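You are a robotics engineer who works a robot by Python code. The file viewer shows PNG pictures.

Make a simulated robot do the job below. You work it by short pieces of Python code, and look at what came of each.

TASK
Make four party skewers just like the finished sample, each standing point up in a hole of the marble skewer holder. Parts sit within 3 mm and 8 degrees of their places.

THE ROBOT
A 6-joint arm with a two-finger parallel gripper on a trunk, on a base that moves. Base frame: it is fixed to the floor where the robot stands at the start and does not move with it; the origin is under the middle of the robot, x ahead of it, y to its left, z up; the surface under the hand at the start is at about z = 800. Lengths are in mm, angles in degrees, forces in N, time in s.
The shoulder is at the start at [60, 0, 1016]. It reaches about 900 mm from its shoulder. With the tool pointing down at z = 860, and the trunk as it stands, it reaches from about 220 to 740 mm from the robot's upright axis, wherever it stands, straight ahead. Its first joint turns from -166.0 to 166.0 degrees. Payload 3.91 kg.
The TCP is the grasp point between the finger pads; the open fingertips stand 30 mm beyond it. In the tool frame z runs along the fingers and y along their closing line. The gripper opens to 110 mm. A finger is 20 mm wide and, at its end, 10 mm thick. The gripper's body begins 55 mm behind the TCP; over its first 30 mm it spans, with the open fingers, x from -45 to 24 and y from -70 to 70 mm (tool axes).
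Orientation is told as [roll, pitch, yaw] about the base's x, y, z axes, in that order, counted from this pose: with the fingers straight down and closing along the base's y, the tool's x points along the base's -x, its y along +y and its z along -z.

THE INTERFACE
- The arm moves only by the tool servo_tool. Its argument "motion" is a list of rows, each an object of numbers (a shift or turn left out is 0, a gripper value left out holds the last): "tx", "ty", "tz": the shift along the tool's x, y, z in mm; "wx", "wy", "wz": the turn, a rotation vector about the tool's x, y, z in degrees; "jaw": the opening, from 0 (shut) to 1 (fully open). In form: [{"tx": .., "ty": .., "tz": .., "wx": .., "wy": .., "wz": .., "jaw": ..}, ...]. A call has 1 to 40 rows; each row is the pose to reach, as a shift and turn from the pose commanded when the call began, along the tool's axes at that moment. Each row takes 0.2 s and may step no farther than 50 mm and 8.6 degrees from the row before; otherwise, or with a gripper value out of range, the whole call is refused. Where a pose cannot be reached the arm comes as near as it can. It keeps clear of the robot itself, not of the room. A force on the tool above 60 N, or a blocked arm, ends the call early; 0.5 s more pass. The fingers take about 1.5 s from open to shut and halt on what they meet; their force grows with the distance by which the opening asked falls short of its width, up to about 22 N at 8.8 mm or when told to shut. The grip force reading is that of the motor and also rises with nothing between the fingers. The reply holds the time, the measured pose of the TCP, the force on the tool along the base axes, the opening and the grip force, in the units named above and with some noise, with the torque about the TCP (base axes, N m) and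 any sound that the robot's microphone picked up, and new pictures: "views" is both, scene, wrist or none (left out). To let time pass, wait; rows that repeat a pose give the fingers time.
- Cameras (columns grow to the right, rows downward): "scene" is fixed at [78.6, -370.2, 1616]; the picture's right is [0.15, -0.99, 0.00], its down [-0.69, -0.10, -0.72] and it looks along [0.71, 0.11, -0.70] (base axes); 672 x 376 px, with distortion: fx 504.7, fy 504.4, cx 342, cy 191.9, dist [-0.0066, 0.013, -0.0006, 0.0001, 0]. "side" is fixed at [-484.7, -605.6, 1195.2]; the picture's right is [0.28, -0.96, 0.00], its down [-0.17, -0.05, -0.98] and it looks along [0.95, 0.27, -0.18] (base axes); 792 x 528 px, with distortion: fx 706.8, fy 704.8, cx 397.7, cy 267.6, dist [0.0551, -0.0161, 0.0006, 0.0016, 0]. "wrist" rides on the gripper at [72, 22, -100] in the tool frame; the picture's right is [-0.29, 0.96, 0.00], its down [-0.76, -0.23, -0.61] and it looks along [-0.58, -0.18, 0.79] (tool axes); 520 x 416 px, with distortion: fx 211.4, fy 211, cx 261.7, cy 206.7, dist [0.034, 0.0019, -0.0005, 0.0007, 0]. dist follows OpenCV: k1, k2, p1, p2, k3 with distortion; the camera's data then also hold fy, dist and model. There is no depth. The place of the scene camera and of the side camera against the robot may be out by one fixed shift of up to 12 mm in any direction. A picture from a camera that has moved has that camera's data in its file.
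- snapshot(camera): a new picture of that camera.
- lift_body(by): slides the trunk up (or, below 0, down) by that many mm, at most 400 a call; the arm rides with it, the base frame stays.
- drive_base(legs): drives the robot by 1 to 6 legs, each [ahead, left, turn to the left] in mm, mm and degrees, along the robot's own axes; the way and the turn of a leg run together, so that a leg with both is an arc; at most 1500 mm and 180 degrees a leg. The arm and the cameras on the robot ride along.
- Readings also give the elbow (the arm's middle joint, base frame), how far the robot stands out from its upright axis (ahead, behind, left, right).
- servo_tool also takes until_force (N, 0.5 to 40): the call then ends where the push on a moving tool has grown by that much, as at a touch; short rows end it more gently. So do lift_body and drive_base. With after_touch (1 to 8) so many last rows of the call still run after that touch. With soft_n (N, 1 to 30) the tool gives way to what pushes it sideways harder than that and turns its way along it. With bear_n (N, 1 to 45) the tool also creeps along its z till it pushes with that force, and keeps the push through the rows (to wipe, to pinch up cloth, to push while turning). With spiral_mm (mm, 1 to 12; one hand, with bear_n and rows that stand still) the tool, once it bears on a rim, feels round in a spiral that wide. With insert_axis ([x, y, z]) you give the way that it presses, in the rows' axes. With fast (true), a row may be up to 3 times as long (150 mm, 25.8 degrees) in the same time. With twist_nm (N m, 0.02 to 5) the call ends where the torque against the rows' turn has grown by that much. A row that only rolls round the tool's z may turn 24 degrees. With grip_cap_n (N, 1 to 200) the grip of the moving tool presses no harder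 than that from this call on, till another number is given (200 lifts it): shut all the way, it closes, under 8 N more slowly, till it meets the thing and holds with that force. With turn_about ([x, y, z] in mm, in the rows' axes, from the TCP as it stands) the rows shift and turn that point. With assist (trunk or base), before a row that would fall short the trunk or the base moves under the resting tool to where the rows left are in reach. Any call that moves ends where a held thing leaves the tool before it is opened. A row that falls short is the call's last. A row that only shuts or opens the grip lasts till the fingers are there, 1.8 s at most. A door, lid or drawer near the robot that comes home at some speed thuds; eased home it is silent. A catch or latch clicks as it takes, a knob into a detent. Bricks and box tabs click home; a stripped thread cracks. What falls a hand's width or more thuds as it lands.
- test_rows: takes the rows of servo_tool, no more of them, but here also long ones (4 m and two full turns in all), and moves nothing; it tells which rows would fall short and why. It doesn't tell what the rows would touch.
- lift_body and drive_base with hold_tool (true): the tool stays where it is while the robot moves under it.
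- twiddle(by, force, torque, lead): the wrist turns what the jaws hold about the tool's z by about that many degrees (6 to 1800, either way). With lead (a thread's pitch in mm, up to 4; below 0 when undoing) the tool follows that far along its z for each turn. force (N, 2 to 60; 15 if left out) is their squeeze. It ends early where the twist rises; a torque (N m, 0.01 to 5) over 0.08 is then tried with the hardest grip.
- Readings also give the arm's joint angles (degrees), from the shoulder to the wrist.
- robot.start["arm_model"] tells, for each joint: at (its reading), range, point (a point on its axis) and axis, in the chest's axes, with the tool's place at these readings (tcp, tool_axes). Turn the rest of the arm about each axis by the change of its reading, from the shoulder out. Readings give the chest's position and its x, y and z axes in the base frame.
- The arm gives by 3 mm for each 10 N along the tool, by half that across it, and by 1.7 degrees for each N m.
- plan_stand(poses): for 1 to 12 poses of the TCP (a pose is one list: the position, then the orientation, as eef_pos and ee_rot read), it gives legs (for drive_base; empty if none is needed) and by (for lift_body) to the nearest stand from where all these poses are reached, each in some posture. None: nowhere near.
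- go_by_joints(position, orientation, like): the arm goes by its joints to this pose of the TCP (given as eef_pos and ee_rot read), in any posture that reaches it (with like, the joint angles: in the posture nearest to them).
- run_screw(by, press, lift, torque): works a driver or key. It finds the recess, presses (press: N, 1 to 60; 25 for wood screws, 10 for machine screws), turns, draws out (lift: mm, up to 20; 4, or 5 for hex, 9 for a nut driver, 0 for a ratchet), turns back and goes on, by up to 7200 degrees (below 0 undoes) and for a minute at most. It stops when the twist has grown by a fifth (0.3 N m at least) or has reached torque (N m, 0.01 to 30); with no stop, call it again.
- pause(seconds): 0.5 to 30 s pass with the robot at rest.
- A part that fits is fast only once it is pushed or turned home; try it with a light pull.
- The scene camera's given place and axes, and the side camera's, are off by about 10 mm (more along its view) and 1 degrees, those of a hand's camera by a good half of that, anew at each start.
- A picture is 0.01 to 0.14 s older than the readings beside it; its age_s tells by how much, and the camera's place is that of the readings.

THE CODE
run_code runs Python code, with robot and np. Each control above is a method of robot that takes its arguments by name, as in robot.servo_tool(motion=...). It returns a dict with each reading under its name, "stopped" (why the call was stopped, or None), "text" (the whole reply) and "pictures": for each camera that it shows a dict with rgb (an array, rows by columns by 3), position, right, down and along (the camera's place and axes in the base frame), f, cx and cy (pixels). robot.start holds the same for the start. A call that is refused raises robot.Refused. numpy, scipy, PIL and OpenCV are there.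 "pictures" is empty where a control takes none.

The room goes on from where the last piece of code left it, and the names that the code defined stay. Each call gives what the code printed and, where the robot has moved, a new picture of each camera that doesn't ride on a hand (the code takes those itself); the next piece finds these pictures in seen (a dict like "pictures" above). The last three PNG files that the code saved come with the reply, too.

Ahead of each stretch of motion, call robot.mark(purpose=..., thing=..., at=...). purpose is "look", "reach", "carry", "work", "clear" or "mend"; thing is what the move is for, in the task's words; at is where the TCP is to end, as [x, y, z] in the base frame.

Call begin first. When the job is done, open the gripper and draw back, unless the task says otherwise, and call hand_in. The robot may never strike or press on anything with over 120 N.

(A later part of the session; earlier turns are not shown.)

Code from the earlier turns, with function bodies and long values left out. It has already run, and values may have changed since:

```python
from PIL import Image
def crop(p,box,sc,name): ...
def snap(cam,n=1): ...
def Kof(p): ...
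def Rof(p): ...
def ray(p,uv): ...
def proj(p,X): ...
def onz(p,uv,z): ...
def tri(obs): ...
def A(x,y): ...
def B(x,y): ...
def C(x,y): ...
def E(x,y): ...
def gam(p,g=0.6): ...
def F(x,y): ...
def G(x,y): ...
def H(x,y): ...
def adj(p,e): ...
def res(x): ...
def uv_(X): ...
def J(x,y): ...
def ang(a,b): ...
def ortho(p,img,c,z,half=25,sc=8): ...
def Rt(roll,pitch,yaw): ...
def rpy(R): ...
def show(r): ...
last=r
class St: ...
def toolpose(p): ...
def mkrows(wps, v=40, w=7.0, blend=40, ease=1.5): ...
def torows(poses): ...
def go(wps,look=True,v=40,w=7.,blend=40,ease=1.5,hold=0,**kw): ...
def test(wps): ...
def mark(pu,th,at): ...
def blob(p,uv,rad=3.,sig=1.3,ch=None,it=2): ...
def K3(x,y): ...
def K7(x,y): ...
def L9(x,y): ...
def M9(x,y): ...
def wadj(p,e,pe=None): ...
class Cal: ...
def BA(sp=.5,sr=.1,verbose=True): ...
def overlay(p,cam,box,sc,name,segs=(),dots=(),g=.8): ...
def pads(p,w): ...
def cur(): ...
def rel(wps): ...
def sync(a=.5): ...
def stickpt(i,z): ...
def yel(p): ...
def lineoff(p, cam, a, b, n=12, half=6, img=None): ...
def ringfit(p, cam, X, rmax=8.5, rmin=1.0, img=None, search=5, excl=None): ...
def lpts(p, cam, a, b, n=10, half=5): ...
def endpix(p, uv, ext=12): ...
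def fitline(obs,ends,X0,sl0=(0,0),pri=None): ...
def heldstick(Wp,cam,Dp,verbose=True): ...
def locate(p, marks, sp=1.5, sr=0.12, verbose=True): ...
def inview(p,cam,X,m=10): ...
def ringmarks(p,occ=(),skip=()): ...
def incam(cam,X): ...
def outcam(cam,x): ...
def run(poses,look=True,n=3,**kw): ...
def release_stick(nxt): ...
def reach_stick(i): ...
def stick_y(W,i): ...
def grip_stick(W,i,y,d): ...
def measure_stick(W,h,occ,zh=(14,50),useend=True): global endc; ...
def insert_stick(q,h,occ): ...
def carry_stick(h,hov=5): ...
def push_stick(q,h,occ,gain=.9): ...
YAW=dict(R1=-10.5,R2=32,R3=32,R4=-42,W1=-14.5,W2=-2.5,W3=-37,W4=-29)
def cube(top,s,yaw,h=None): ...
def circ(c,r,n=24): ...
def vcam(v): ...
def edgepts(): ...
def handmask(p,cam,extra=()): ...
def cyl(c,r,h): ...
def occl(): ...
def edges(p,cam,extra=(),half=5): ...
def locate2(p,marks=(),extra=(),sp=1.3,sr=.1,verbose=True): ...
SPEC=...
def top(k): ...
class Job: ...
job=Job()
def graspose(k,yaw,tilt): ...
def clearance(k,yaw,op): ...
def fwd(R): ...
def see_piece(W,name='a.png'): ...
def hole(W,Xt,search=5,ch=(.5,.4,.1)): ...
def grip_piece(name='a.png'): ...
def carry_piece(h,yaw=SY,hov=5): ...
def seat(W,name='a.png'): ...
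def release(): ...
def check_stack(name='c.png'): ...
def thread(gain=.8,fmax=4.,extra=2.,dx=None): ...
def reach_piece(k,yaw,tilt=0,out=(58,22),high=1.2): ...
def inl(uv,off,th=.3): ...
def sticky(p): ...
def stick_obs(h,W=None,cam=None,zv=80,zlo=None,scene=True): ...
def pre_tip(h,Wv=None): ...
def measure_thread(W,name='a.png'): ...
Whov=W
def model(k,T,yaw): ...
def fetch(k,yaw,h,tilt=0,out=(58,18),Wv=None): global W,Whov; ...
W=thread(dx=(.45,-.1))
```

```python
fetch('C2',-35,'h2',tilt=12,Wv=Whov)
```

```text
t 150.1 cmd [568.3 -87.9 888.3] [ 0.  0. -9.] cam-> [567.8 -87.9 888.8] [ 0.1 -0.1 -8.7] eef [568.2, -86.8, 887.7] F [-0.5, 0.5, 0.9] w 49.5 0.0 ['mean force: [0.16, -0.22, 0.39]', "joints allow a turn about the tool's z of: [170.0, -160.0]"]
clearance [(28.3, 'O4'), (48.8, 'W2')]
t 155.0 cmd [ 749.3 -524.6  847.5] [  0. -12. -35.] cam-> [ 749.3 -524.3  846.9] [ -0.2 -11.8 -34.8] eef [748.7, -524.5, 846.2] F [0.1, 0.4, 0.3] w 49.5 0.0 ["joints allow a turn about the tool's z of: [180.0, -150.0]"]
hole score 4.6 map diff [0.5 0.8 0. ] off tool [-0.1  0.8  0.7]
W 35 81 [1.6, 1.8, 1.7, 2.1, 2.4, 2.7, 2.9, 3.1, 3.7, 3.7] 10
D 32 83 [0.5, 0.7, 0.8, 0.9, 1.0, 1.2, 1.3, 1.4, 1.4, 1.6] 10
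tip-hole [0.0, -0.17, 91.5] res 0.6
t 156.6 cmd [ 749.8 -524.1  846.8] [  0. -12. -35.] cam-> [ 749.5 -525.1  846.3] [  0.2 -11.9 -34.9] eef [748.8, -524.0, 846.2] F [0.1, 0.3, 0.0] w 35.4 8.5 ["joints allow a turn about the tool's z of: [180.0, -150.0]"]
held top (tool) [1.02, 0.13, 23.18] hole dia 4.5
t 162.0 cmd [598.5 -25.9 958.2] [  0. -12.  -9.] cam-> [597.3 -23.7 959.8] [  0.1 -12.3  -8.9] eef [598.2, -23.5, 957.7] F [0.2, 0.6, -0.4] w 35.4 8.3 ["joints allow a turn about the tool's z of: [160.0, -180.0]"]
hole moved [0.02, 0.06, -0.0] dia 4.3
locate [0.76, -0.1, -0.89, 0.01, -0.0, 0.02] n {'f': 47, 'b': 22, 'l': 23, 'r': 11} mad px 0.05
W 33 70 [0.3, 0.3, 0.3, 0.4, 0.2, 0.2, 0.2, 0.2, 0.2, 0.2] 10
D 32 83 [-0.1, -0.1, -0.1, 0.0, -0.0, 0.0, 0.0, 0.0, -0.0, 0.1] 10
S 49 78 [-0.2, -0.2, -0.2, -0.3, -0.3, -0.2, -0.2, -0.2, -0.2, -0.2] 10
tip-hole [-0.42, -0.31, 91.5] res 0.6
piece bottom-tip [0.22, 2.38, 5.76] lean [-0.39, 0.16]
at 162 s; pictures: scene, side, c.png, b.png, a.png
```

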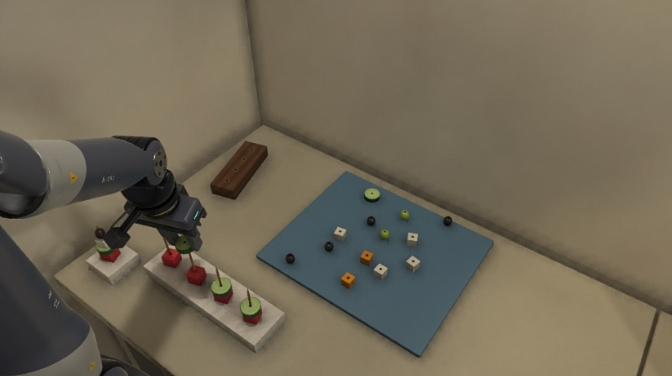

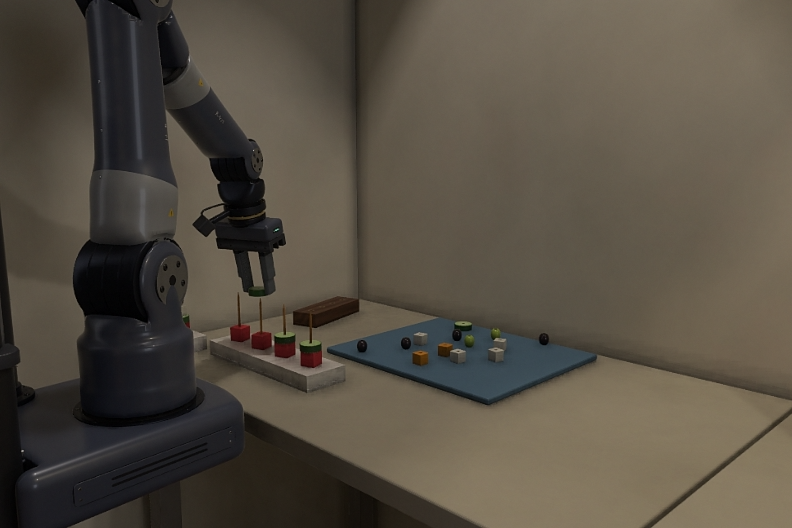

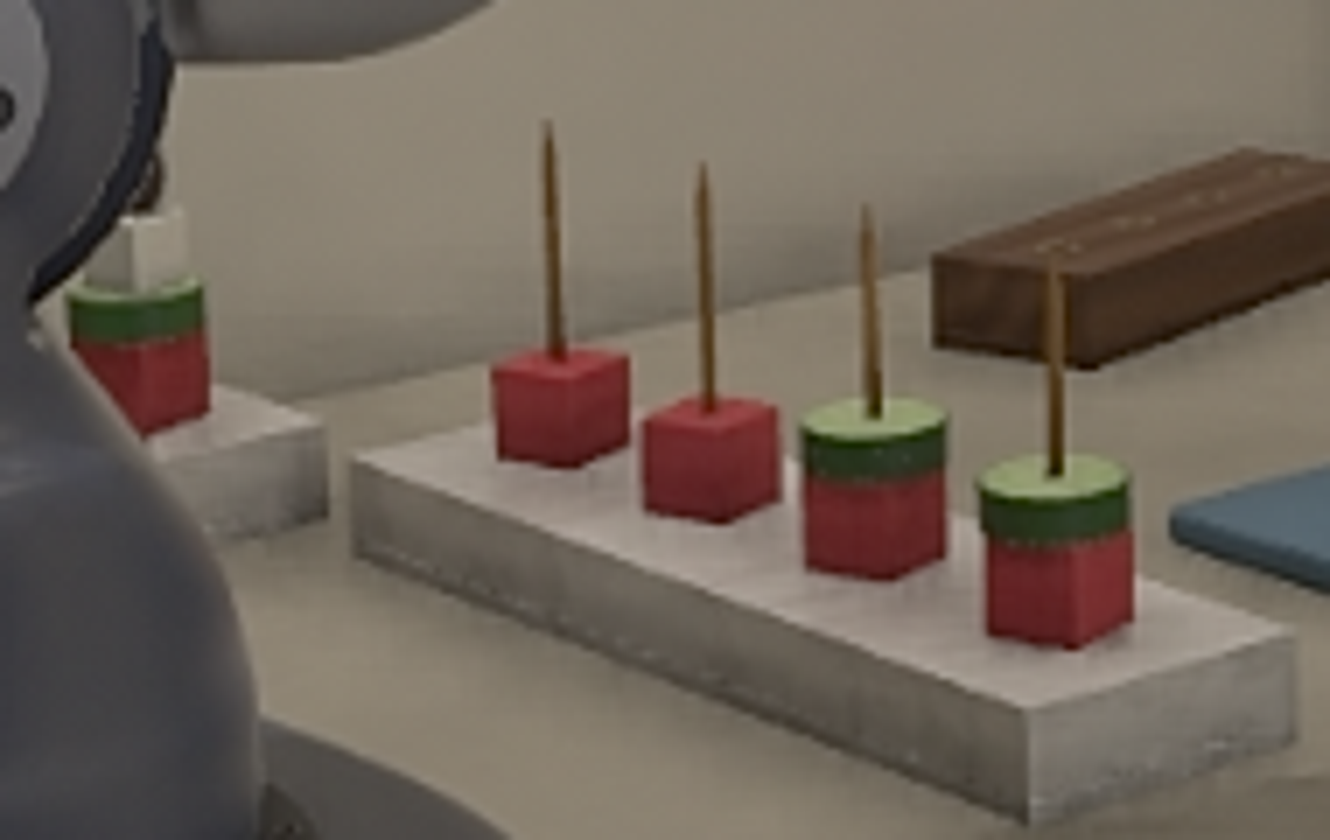

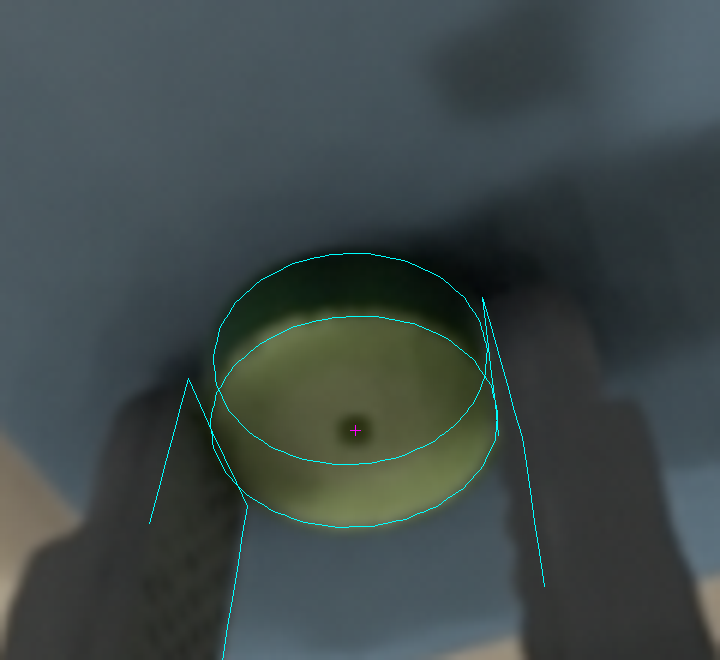

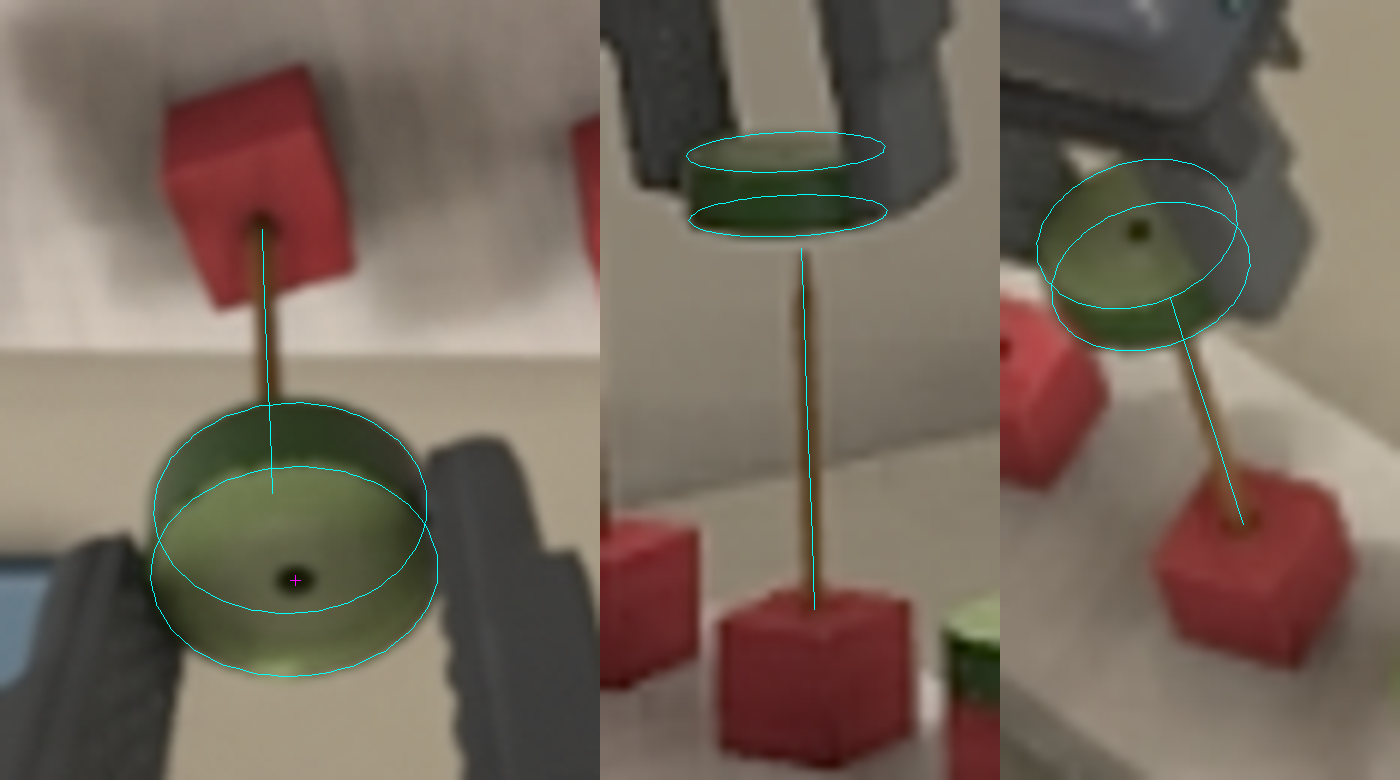

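```python
W=thread(dx=(0,-1.85))
```

```text
t 166.0 cmd [598.9 -27.5 884.4] [  0. -12.  -9.] cam-> [599.  -26.8 888. ] [  0.1 -12.3  -8.8] eef [598.7, -26.0, 887.6] F [-0.8, -0.8, 1.4] w 35.4 8.7 ["joints allow a turn about the tool's z of: [160.0, -180.0]", "stopped in row 13: the force on the tool changed by as much as was asked; the commanded pose now lies on the row's line, as far along as the tool got"]
locate [0.46, 0.0, 0.37, -0.0, -0.01, -0.03] n {'f': 42, 'b': 7, 'l': 15, 'r': 0} mad px 0.09
piece bottom - seat [1.2, -1.05, 1.24]
at 166 s; pictures: scene, side, a.png
```

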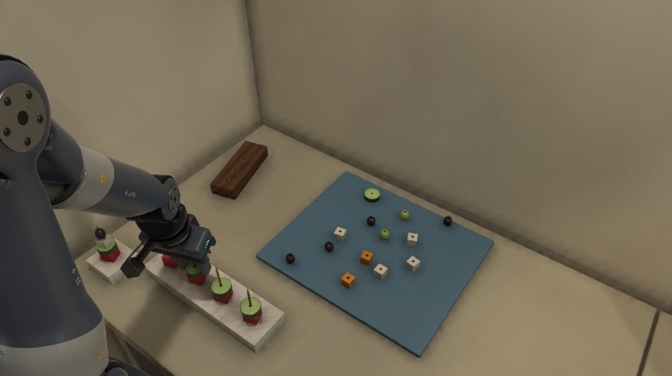

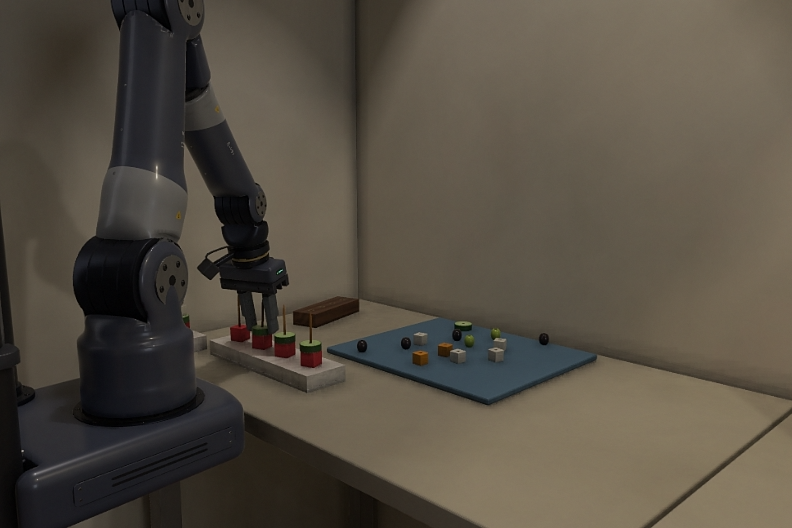

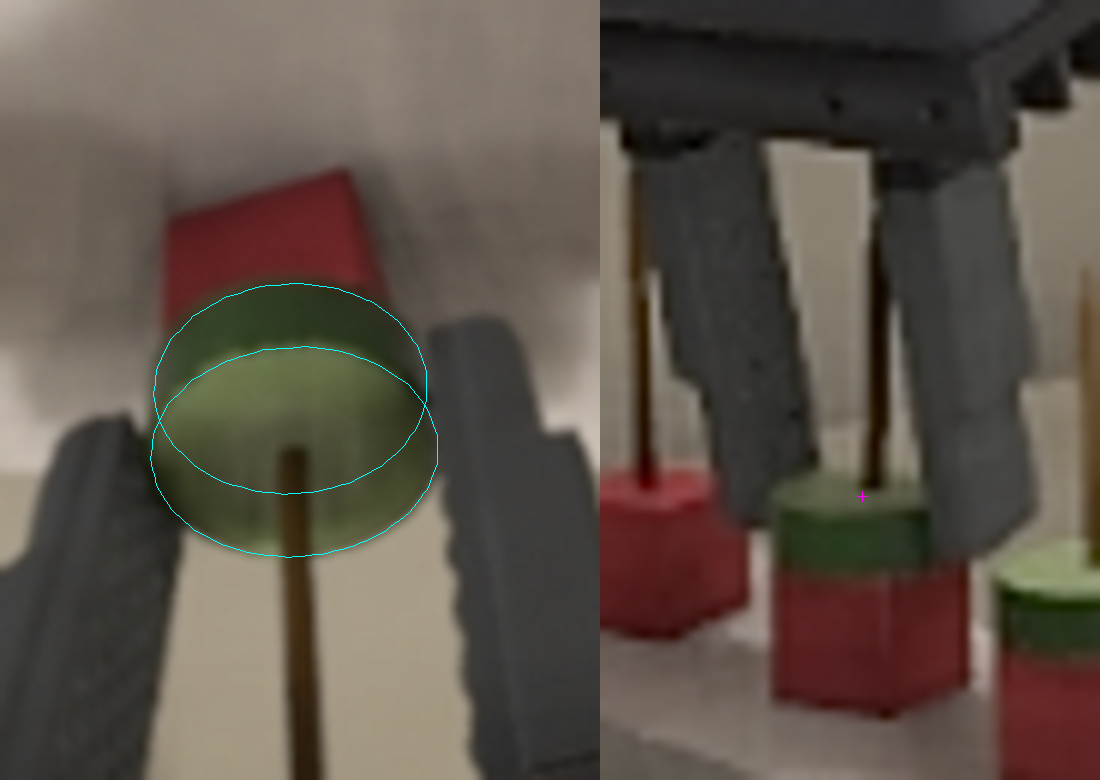

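```python
fetch('C1',-20,'h1',tilt=10,Wv=Whov)
```

```text
t 166.6 cmd [598.9 -27.5 887.2] [  0. -12.  -9.] cam-> [599.9 -27.3 887.9] [ -0.  -12.2  -8.8] eef [599.5, -26.7, 888.5] F [0.6, -0.5, -0.6] w 49.0 0.0 ['mean force: [-0.38, -0.07, 0.38]', "joints allow a turn about the tool's z of: [160.0, -180.0]"]
clearance [(45.0, 'G2'), (58.3, 'O3')]
t 171.1 cmd [ 880.2 -333.9  847.4] [  0. -10. -20.] cam-> [ 881.4 -333.3  849.9] [  0.1 -10.  -19.8] eef [879.8, -333.0, 848.2] F [-0.3, -0.1, -0.7] w 49.0 0.1 ["joints allow a turn about the tool's z of: [180.0, -160.0]"]
hole score 4.53 map diff [1.3 0.5 0. ] off tool [ 0.5 -0.1  3.7]
W 35 81 [-0.3, -0.2, -0.2, -0.3, -0.2, -0.1, -0.3, -0.3, -0.4, -0.4] 10
D 32 83 [-0.0, -0.1, -0.0, -0.0, -0.0, 0.0, -0.0, 0.0, -0.0, 0.1] 10
tip-hole [0.43, 0.21, 91.5] res 0.6
t 172.4 cmd [ 880.8 -334.1  843.8] [  0. -10. -20.] cam-> [ 880.4 -334.1  847.3] [ -0.   -9.7 -20.3] eef [880.0, -334.3, 846.4] F [0.0, 0.7, -0.2] w 35.4 8.2 ["joints allow a turn about the tool's z of: [180.0, -160.0]"]
held top (tool) [0.59, -0.22, 24.12] hole dia 4.6
t 177.4 cmd [632.4  36.2 959.2] [  0. -10.  -9.] cam-> [631.1  36.5 958.3] [ -0.  -10.1  -8.8] eef [631.1, 37.5, 958.3] F [0.0, -0.2, -0.3] w 35.4 8.0 ["joints allow a turn about the tool's z of: [150.0, -190.0]"]
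hole moved [-0.01, 0.02, 0.0] dia 4.3
locate [1.03, 0.08, 0.0, 0.0, -0.02, -0.03] n {'f': 39, 'b': 21, 'l': 21, 'r': 0} mad px 0.07
W 33 67 [0.3, 0.2, 0.2, 0.3, 0.3, 0.1, 0.1, 0.1, 0.2, 0.2] 10
D 32 83 [-0.0, -0.1, -0.0, -0.0, 0.0, 0.0, 0.0, 0.0, 0.0, 0.1] 10
S 49 78 [-0.1, -0.1, -0.1, -0.0, -0.1, -0.1, -0.0, -0.0, 0.0, -0.0] 10
tip-hole [0.16, 0.05, 91.5] res 0.6
piece bottom-tip [0.12, 0.55, 4.12] lean [-0.37, 0.03]
at 177 s; pictures: scene, side, c.png, b.png, a.png
```

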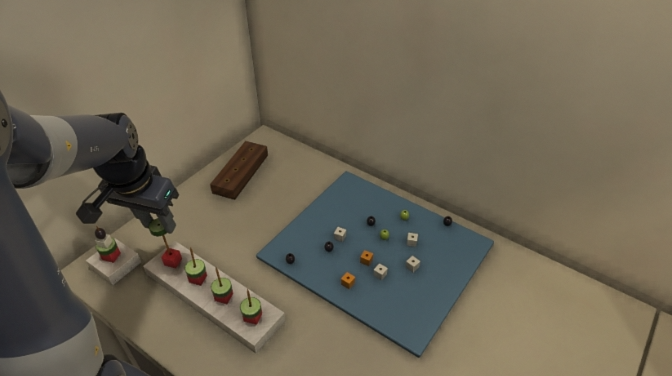

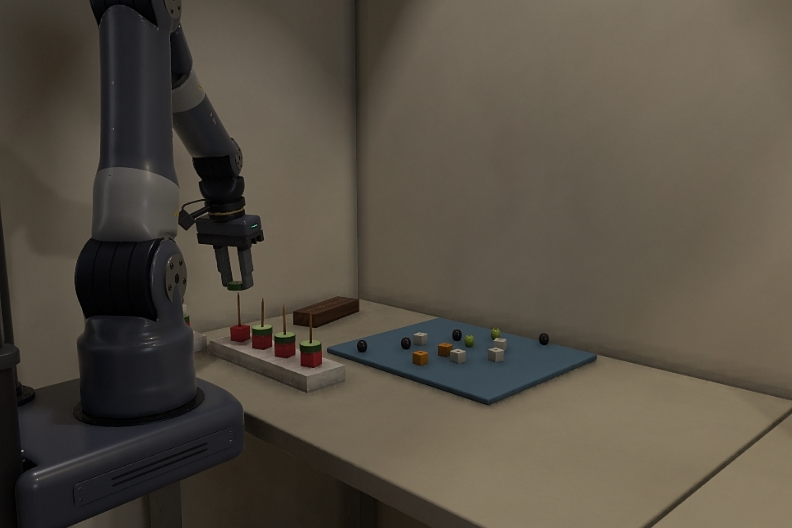

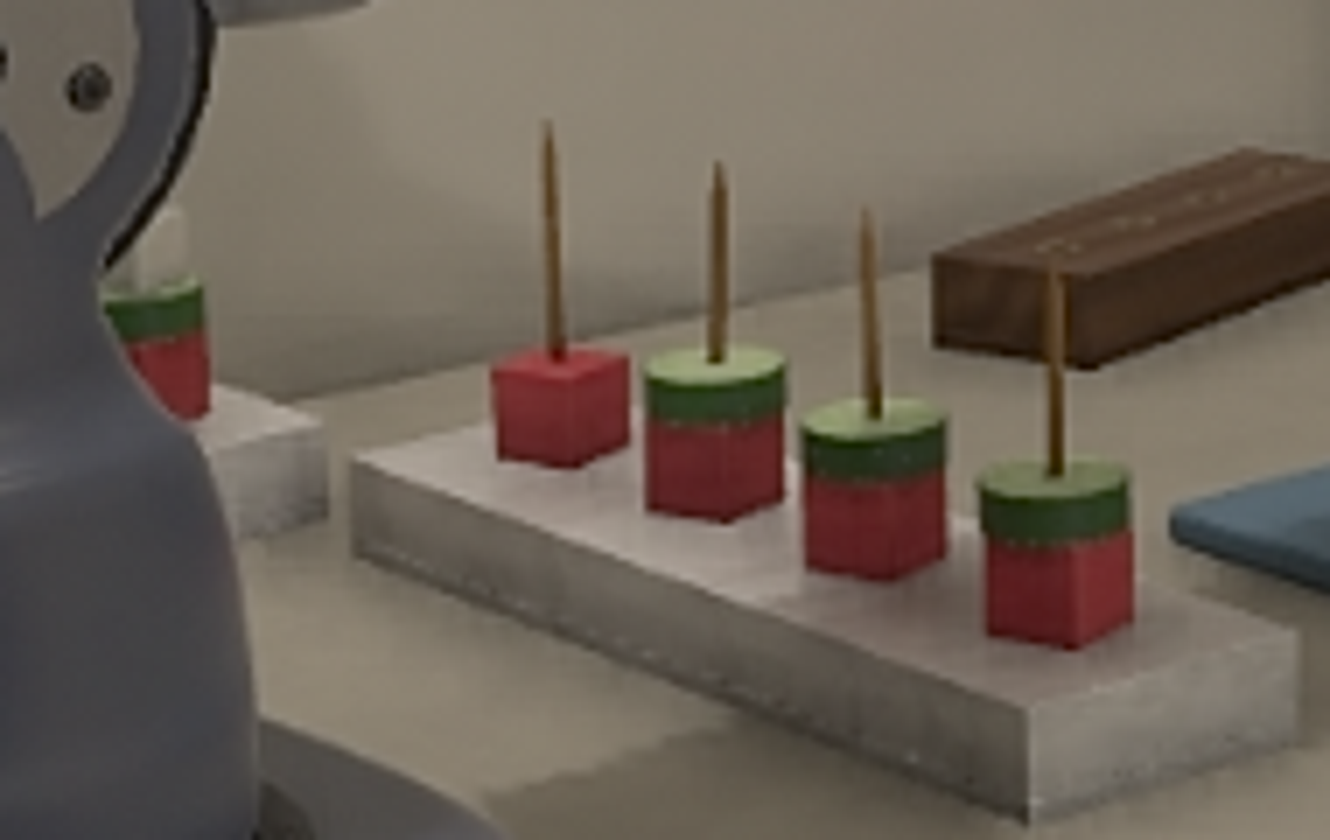

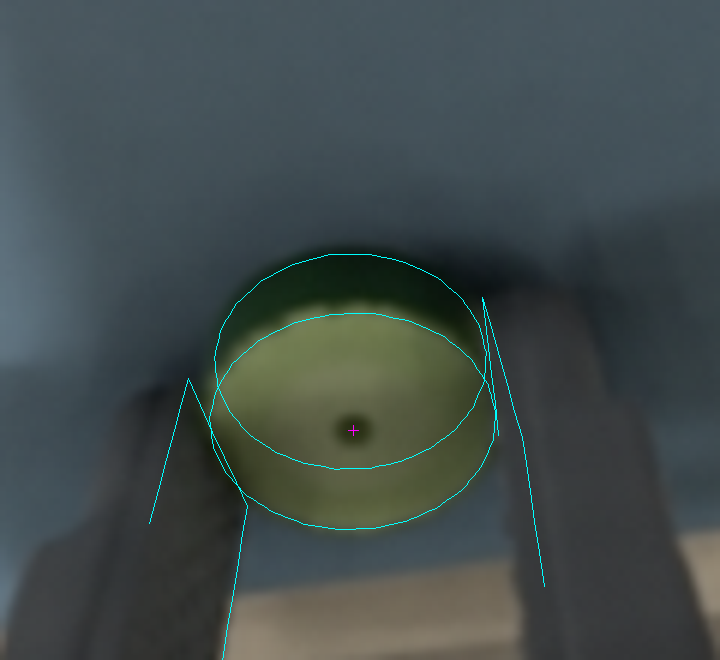

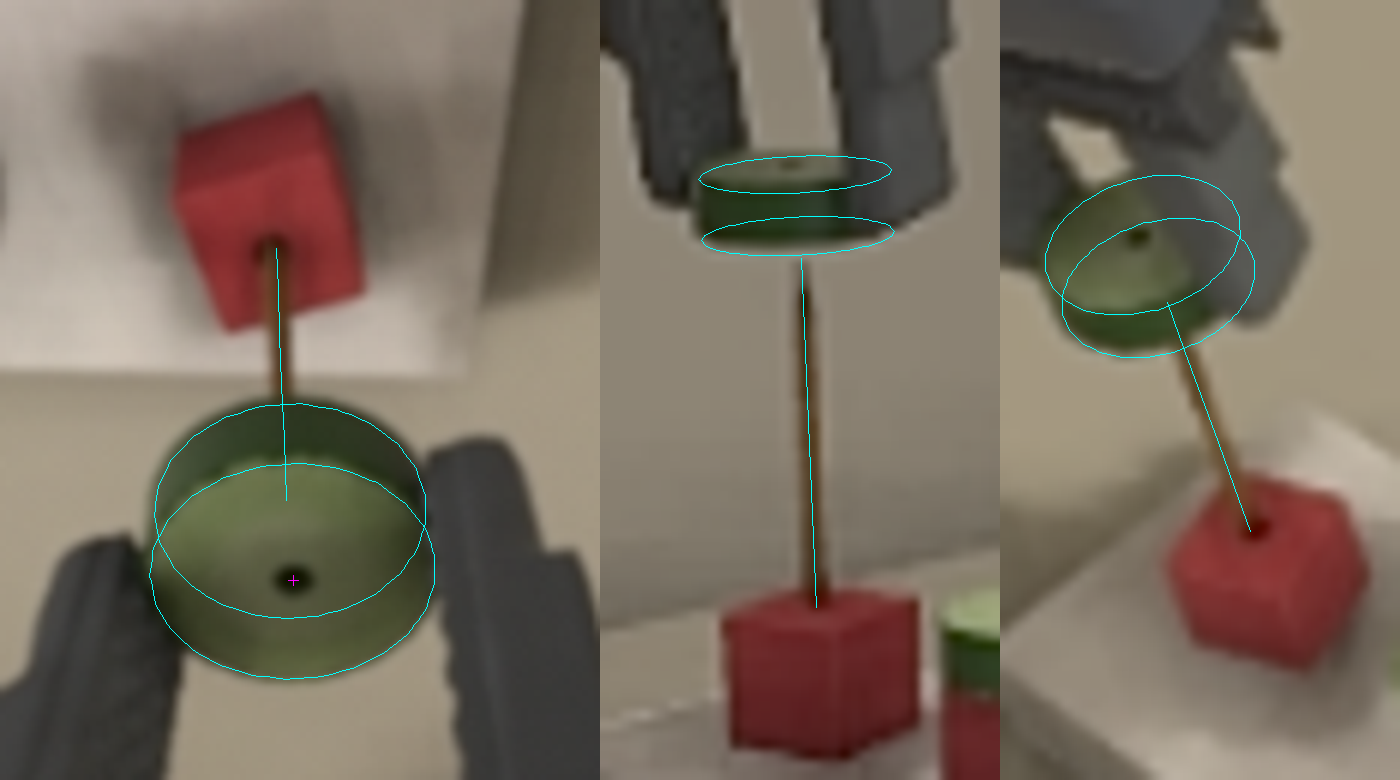

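```python
W=thread(dx=(.4,-.65),extra=2.5)
for k in('W1','W2','W3','W4'): print(k,[(y,clearance(k,y,34)) for y in(YAW[k],YAW[k]+90 if YAW[k]<-30 else YAW[k]-90)])
```

```text
t 181.8 cmd [632.7  35.5 886.6] [  0. -10.  -9.] cam-> [632.6  36.3 888.7] [ -0.  -10.1  -8.9] eef [631.2, 36.7, 888.1] F [1.8, -0.5, 1.1] w 35.4 8.3 ["joints allow a turn about the tool's z of: [150.0, -190.0]", "stopped in row 13: the force on the tool changed by as much as was asked; the commanded pose now lies on the row's line, as far along as the tool got"]
locate [-0.09, -0.56, -0.73, -0.0, 0.01, 0.01] n {'f': 31, 'b': 6, 'l': 13, 'r': 0} mad px 0.07
piece bottom - seat [0.63, -0.25, -0.27]
W1 [(-14.5, [(21.0, 'O2'), (36.9, 'Y1')]), (-104.5, [(0.0, 'O2'), (37.5, 'O3')])]
W2 [(-2.5, [(18.0, 'G1'), (39.7, 'W3')]), (-92.5, [(18.7, 'W3'), (28.9, 'G2')])]
W3 [(-37, [(26.7, 'W2'), (35.1, 'W4')]), (53, [(21.5, 'W2'), (22.5, 'W4')])]
W4 [(-29, [(-3.9, 'Y1'), (31.0, 'W3')]), (-119, [(16.9, 'Y1'), (23.3, 'Y2')])]
at 182 s; pictures: scene, side, a.png
```

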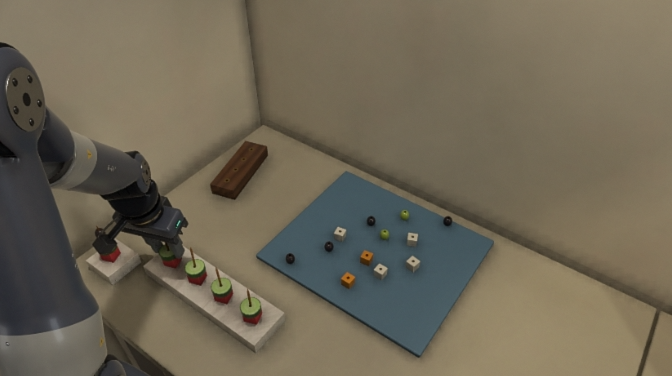

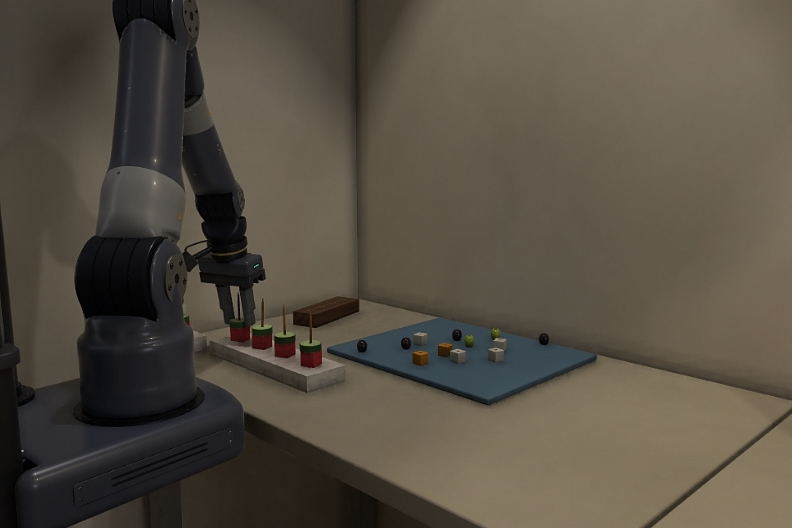

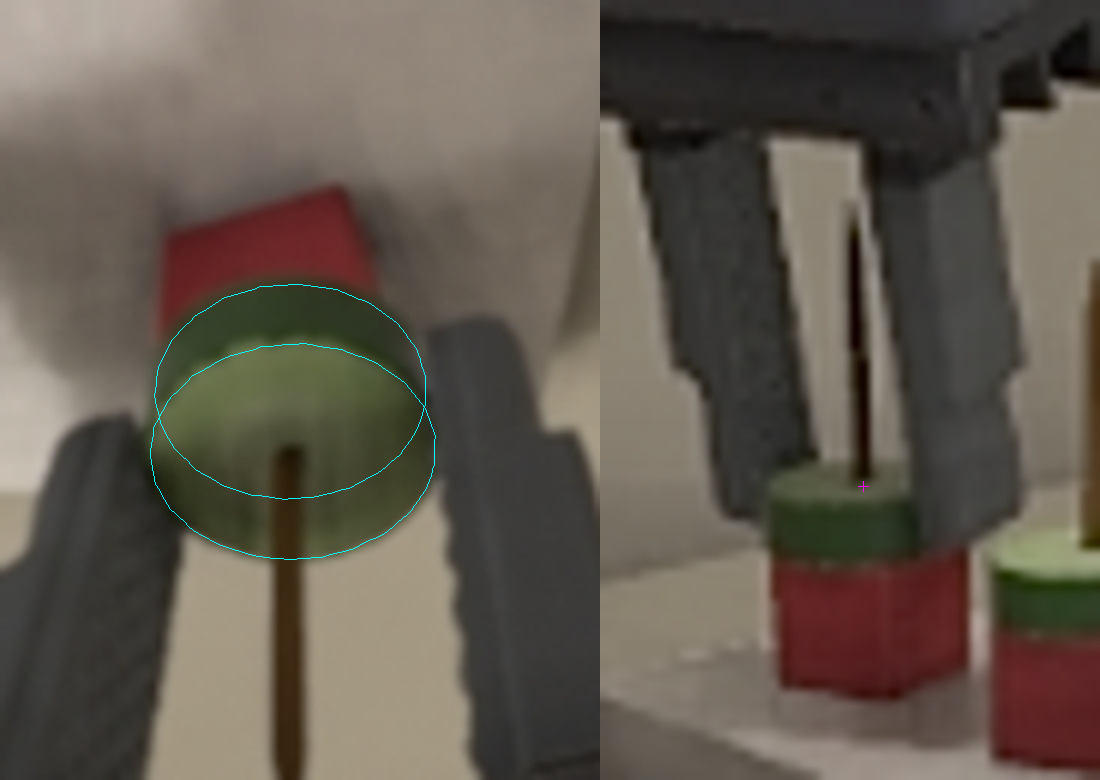

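```python
SPEC['W']['base']=37.3
fetch('W1',-14.5,'h1')
```

```text
t 182.3 cmd [632.7  35.5 889.1] [  0. -10.  -9.] cam-> [631.   35.1 888.6] [ -0.  -10.1  -8.9] eef [632.9, 37.3, 888.1] F [0.7, 0.8, 0.4] w 49.3 0.1 ['mean force: [0.11, 0.41, 0.79]', "joints allow a turn about the tool's z of: [150.0, -190.0]"]
clearance [(21.0, 'O2'), (36.9, 'Y1')]
t 186.4 cmd [ 754.5 -278.7  849.2] [  0.    0.  -14.5] cam-> [ 754.8 -276.2  848.7] [ -0.1  -0.2 -14.5] eef [753.8, -275.8, 848.7] F [0.3, 0.8, 0.0] w 33.9 0.1 ["joints allow a turn about the tool's z of: [180.0, -150.0]"]
hole score 6.08 map diff [0.3 0.9 0. ] off tool [-0.4 -1.6  0.7]
D 44 83 [-0.0, -0.0, -0.0, -0.0, -0.1, -0.1, -0.1, -0.1, -0.1, -0.0] 10
tip-hole [-0.05, 0.1, 91.5] res 0.2
t 187.7 cmd [ 754.2 -280.   848.5] [  0.    0.  -14.5] cam-> [ 754.1 -278.7  848. ] [  0.    0.2 -14.4] eef [754.4, -278.3, 848.6] F [-0.6, 0.0, 0.0] w 19.7 8.9 ["joints allow a turn about the tool's z of: [180.0, -150.0]"]
held top (tool) [1.23, 0.13, 17.04] hole dia 6.4
t 191.4 cmd [636.7  35.  959.9] [ 0.  0. -9.] cam-> [636.7  35.5 959. ] [ 0.1 -0.2 -9.3] eef [636.8, 36.3, 958.8] F [0.2, -0.7, 0.0] w 19.7 9.2 ["joints allow a turn about the tool's z of: [150.0, -190.0]"]
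hole moved [0.27, 0.05, -0.0] dia 5.4
locate [0.51, -0.63, -0.54, -0.02, 0.0, 0.04] n {'f': 44, 'b': 14, 'l': 23, 'r': 0} mad px 0.07
W 45 69 [0.8, 0.9, 1.0, 1.0, 1.1, 1.1, 1.1, 1.2, 1.2, 1.3] 10
D 44 83 [0.0, 0.0, 0.0, 0.1, 0.0, 0.0, -0.0, -0.0, -0.0, 0.1] 10
S 61 78 [-0.1, -0.1, -0.1, -0.2, -0.2, -0.2, -0.2, -0.2, -0.2, -0.3] 10
tip-hole [-1.57, -0.73, 91.5] res 0.4
piece bottom-tip [1.98, 0.85, 3.57] lean [-0.43, -0.0]
at 191 s; pictures: scene, side, c.png, b.png, a.png
```

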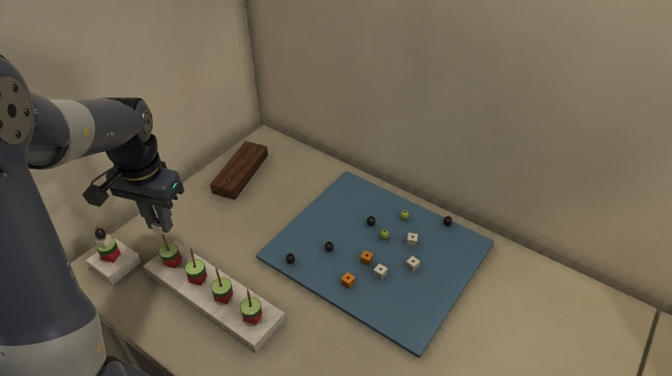

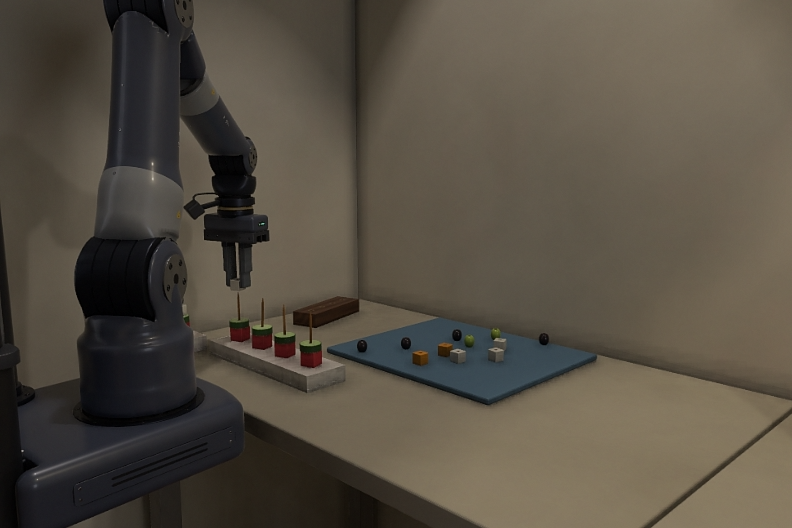

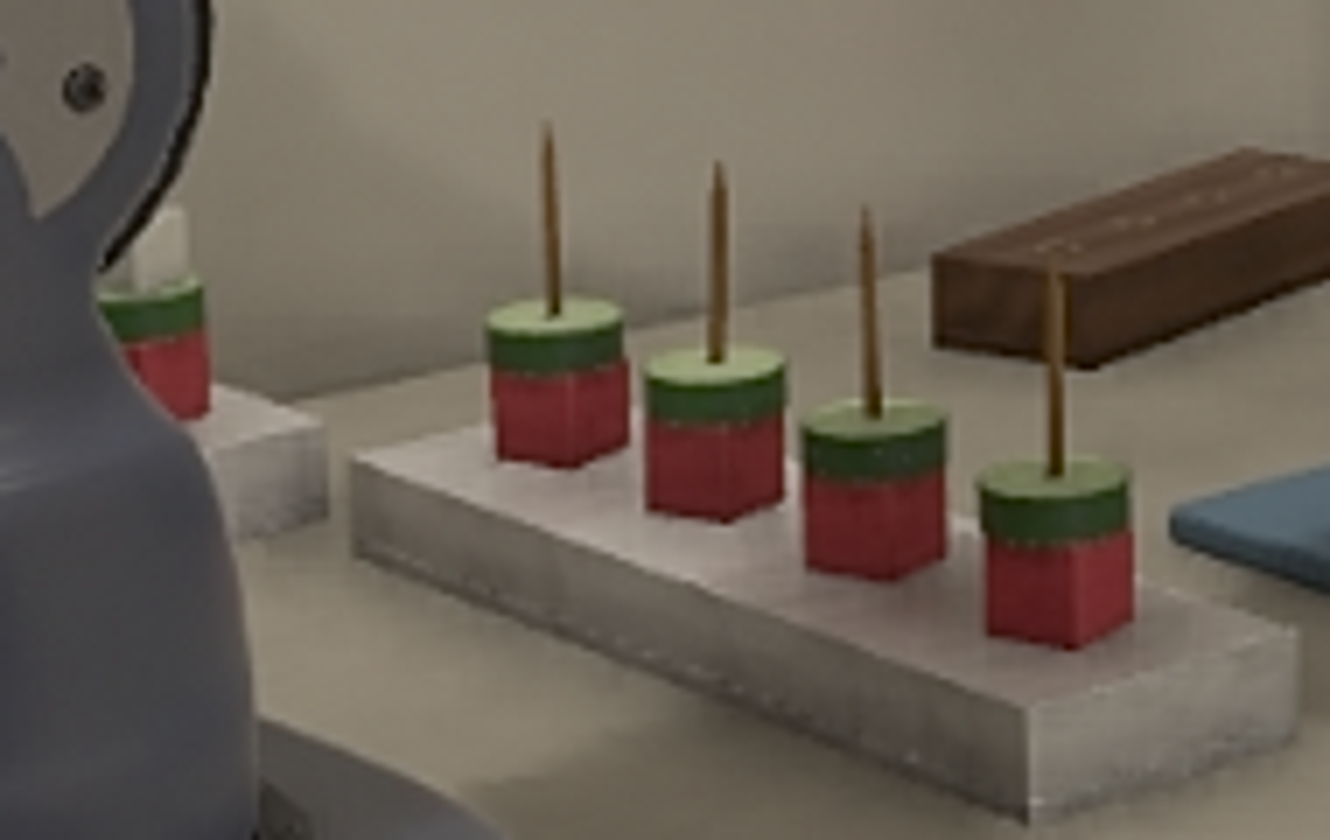

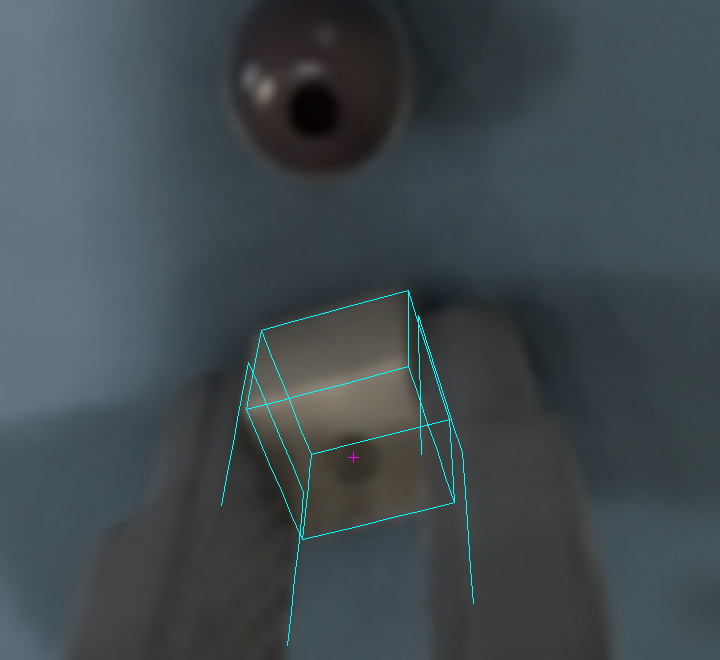

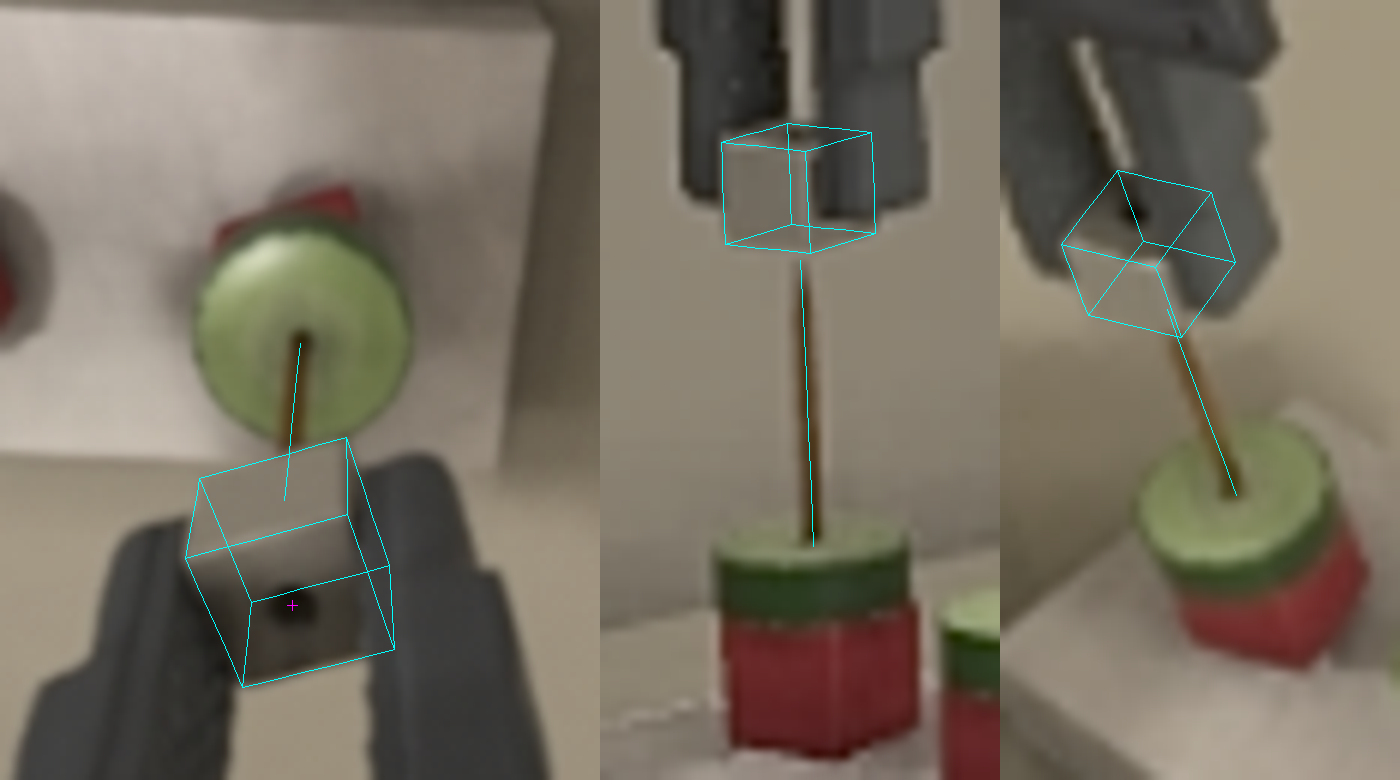

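```python
SPEC['W'].update(w=19.6,H=19.3)
W=thread(dx=(-1.55,-.65),extra=2.5)
Image.open('a.png').save('seat.png')
if job.gap[2]<1.5: fetch('W2',-2.5,'h2',Wv=Whov,out=(58,10))
```

```text
t 195.1 cmd [636.7  35.1 899.6] [ 0.  0. -9.] cam-> [638.4  35.4 900.9] [ 0.1 -0.1 -9.3] eef [638.7, 35.9, 901.4] F [0.8, 0.1, 1.8] w 19.7 9.5 ["joints allow a turn about the tool's z of: [150.0, -190.0]", "stopped in row 12: the force on the tool changed by as much as was asked; the commanded pose now lies on the row's line, as far along as the tool got"]
locate [-0.2, -0.59, 0.75, -0.02, -0.01, -0.03] n {'f': 36, 'b': 9, 'l': 19, 'r': 0} mad px 0.06
piece bottom - seat [1.3, 0.03, 0.93]
t 196.0 cmd [636.7  35.1 901.3] [ 0.  0. -9.] cam-> [638.   35.9 900.3] [ 0.1 -0.  -9.3] eef [638.4, 36.3, 900.9] F [1.0, 0.6, 0.2] w 34.9 0.1 ['mean force: [0.15, -0.28, 0.27]', "joints allow a turn about the tool's z of: [150.0, -190.0]"]
clearance [(17.7, 'G1'), (39.7, 'W3')]
t 201.2 cmd [ 758.8 -427.9  848.9] [ 0.   0.  -2.5] cam-> [ 760.2 -430.3  850.6] [ 0.1 -0.  -2.5] eef [759.4, -428.1, 849.5] F [0.5, 1.6, 0.9] w 34.9 0.1 ["joints allow a turn about the tool's z of: [210.0, -130.0]"]
hole score 5.59 map diff [ 1.4 -0.1  0. ] off tool [0.1 2.2 2.9]
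W 47 81 [-1.7, -1.9, -2.1, -2.3, -2.5, -2.6, -2.8, -3.2, -3.5, -3.5] 10
D 44 83 [1.3, 1.5, 1.8, 1.9, 2.0, 2.1, 2.2, 2.3, 2.3, 2.5] 10
tip-hole [4.01, -3.56, 91.5] res 0.8
t 202.5 cmd [ 758.8 -426.2  846. ] [ 0.   0.  -2.5] cam-> [ 759.6 -426.5  847. ] [-0.1 -0.4 -2.6] eef [758.1, -425.2, 847.2] F [0.5, 0.2, 2.0] w 19.7 8.6 ["joints allow a turn about the tool's z of: [210.0, -130.0]"]
held top (tool) [0.05, 0.08, 15.97] hole dia 6.4
t 207.2 cmd [606.3 -29.9 959.1] [ 0.  0. -9.] cam-> [605.3 -30.9 960.9] [ 0.3 -0.2 -9.1] eef [606.3, -29.9, 960.2] F [0.7, -0.3, -0.6] w 19.7 8.5 ["joints allow a turn about the tool's z of: [160.0, -170.0]"]
hole moved [0.72, 0.33, -0.0] dia 5.3
locate [1.17, 0.59, 0.25, 0.01, 0.01, 0.07] n {'f': 47, 'b': 16, 'l': 12, 'r': 9} mad px 0.08
W 45 72 [-0.0, -0.0, 0.0, -0.0, -0.1, -0.1, -0.2, -0.2, -0.2, -0.2] 10
D 44 83 [-0.1, -0.0, 0.1, 0.1, 0.1, 0.0, -0.0, -0.1, -0.1, -0.1] 10
S 61 78 [-0.0, -0.0, -0.0, -0.0, -0.1, -0.1, -0.1, -0.1, -0.1, -0.2] 10
tip-hole [4.11, -3.42, 91.5] res 0.8
piece bottom-tip [-0.53, 0.23, 7.06] lean [0.18, -0.43]
at 207 s; pictures: scene, side, c.png, b.png, a.png
```

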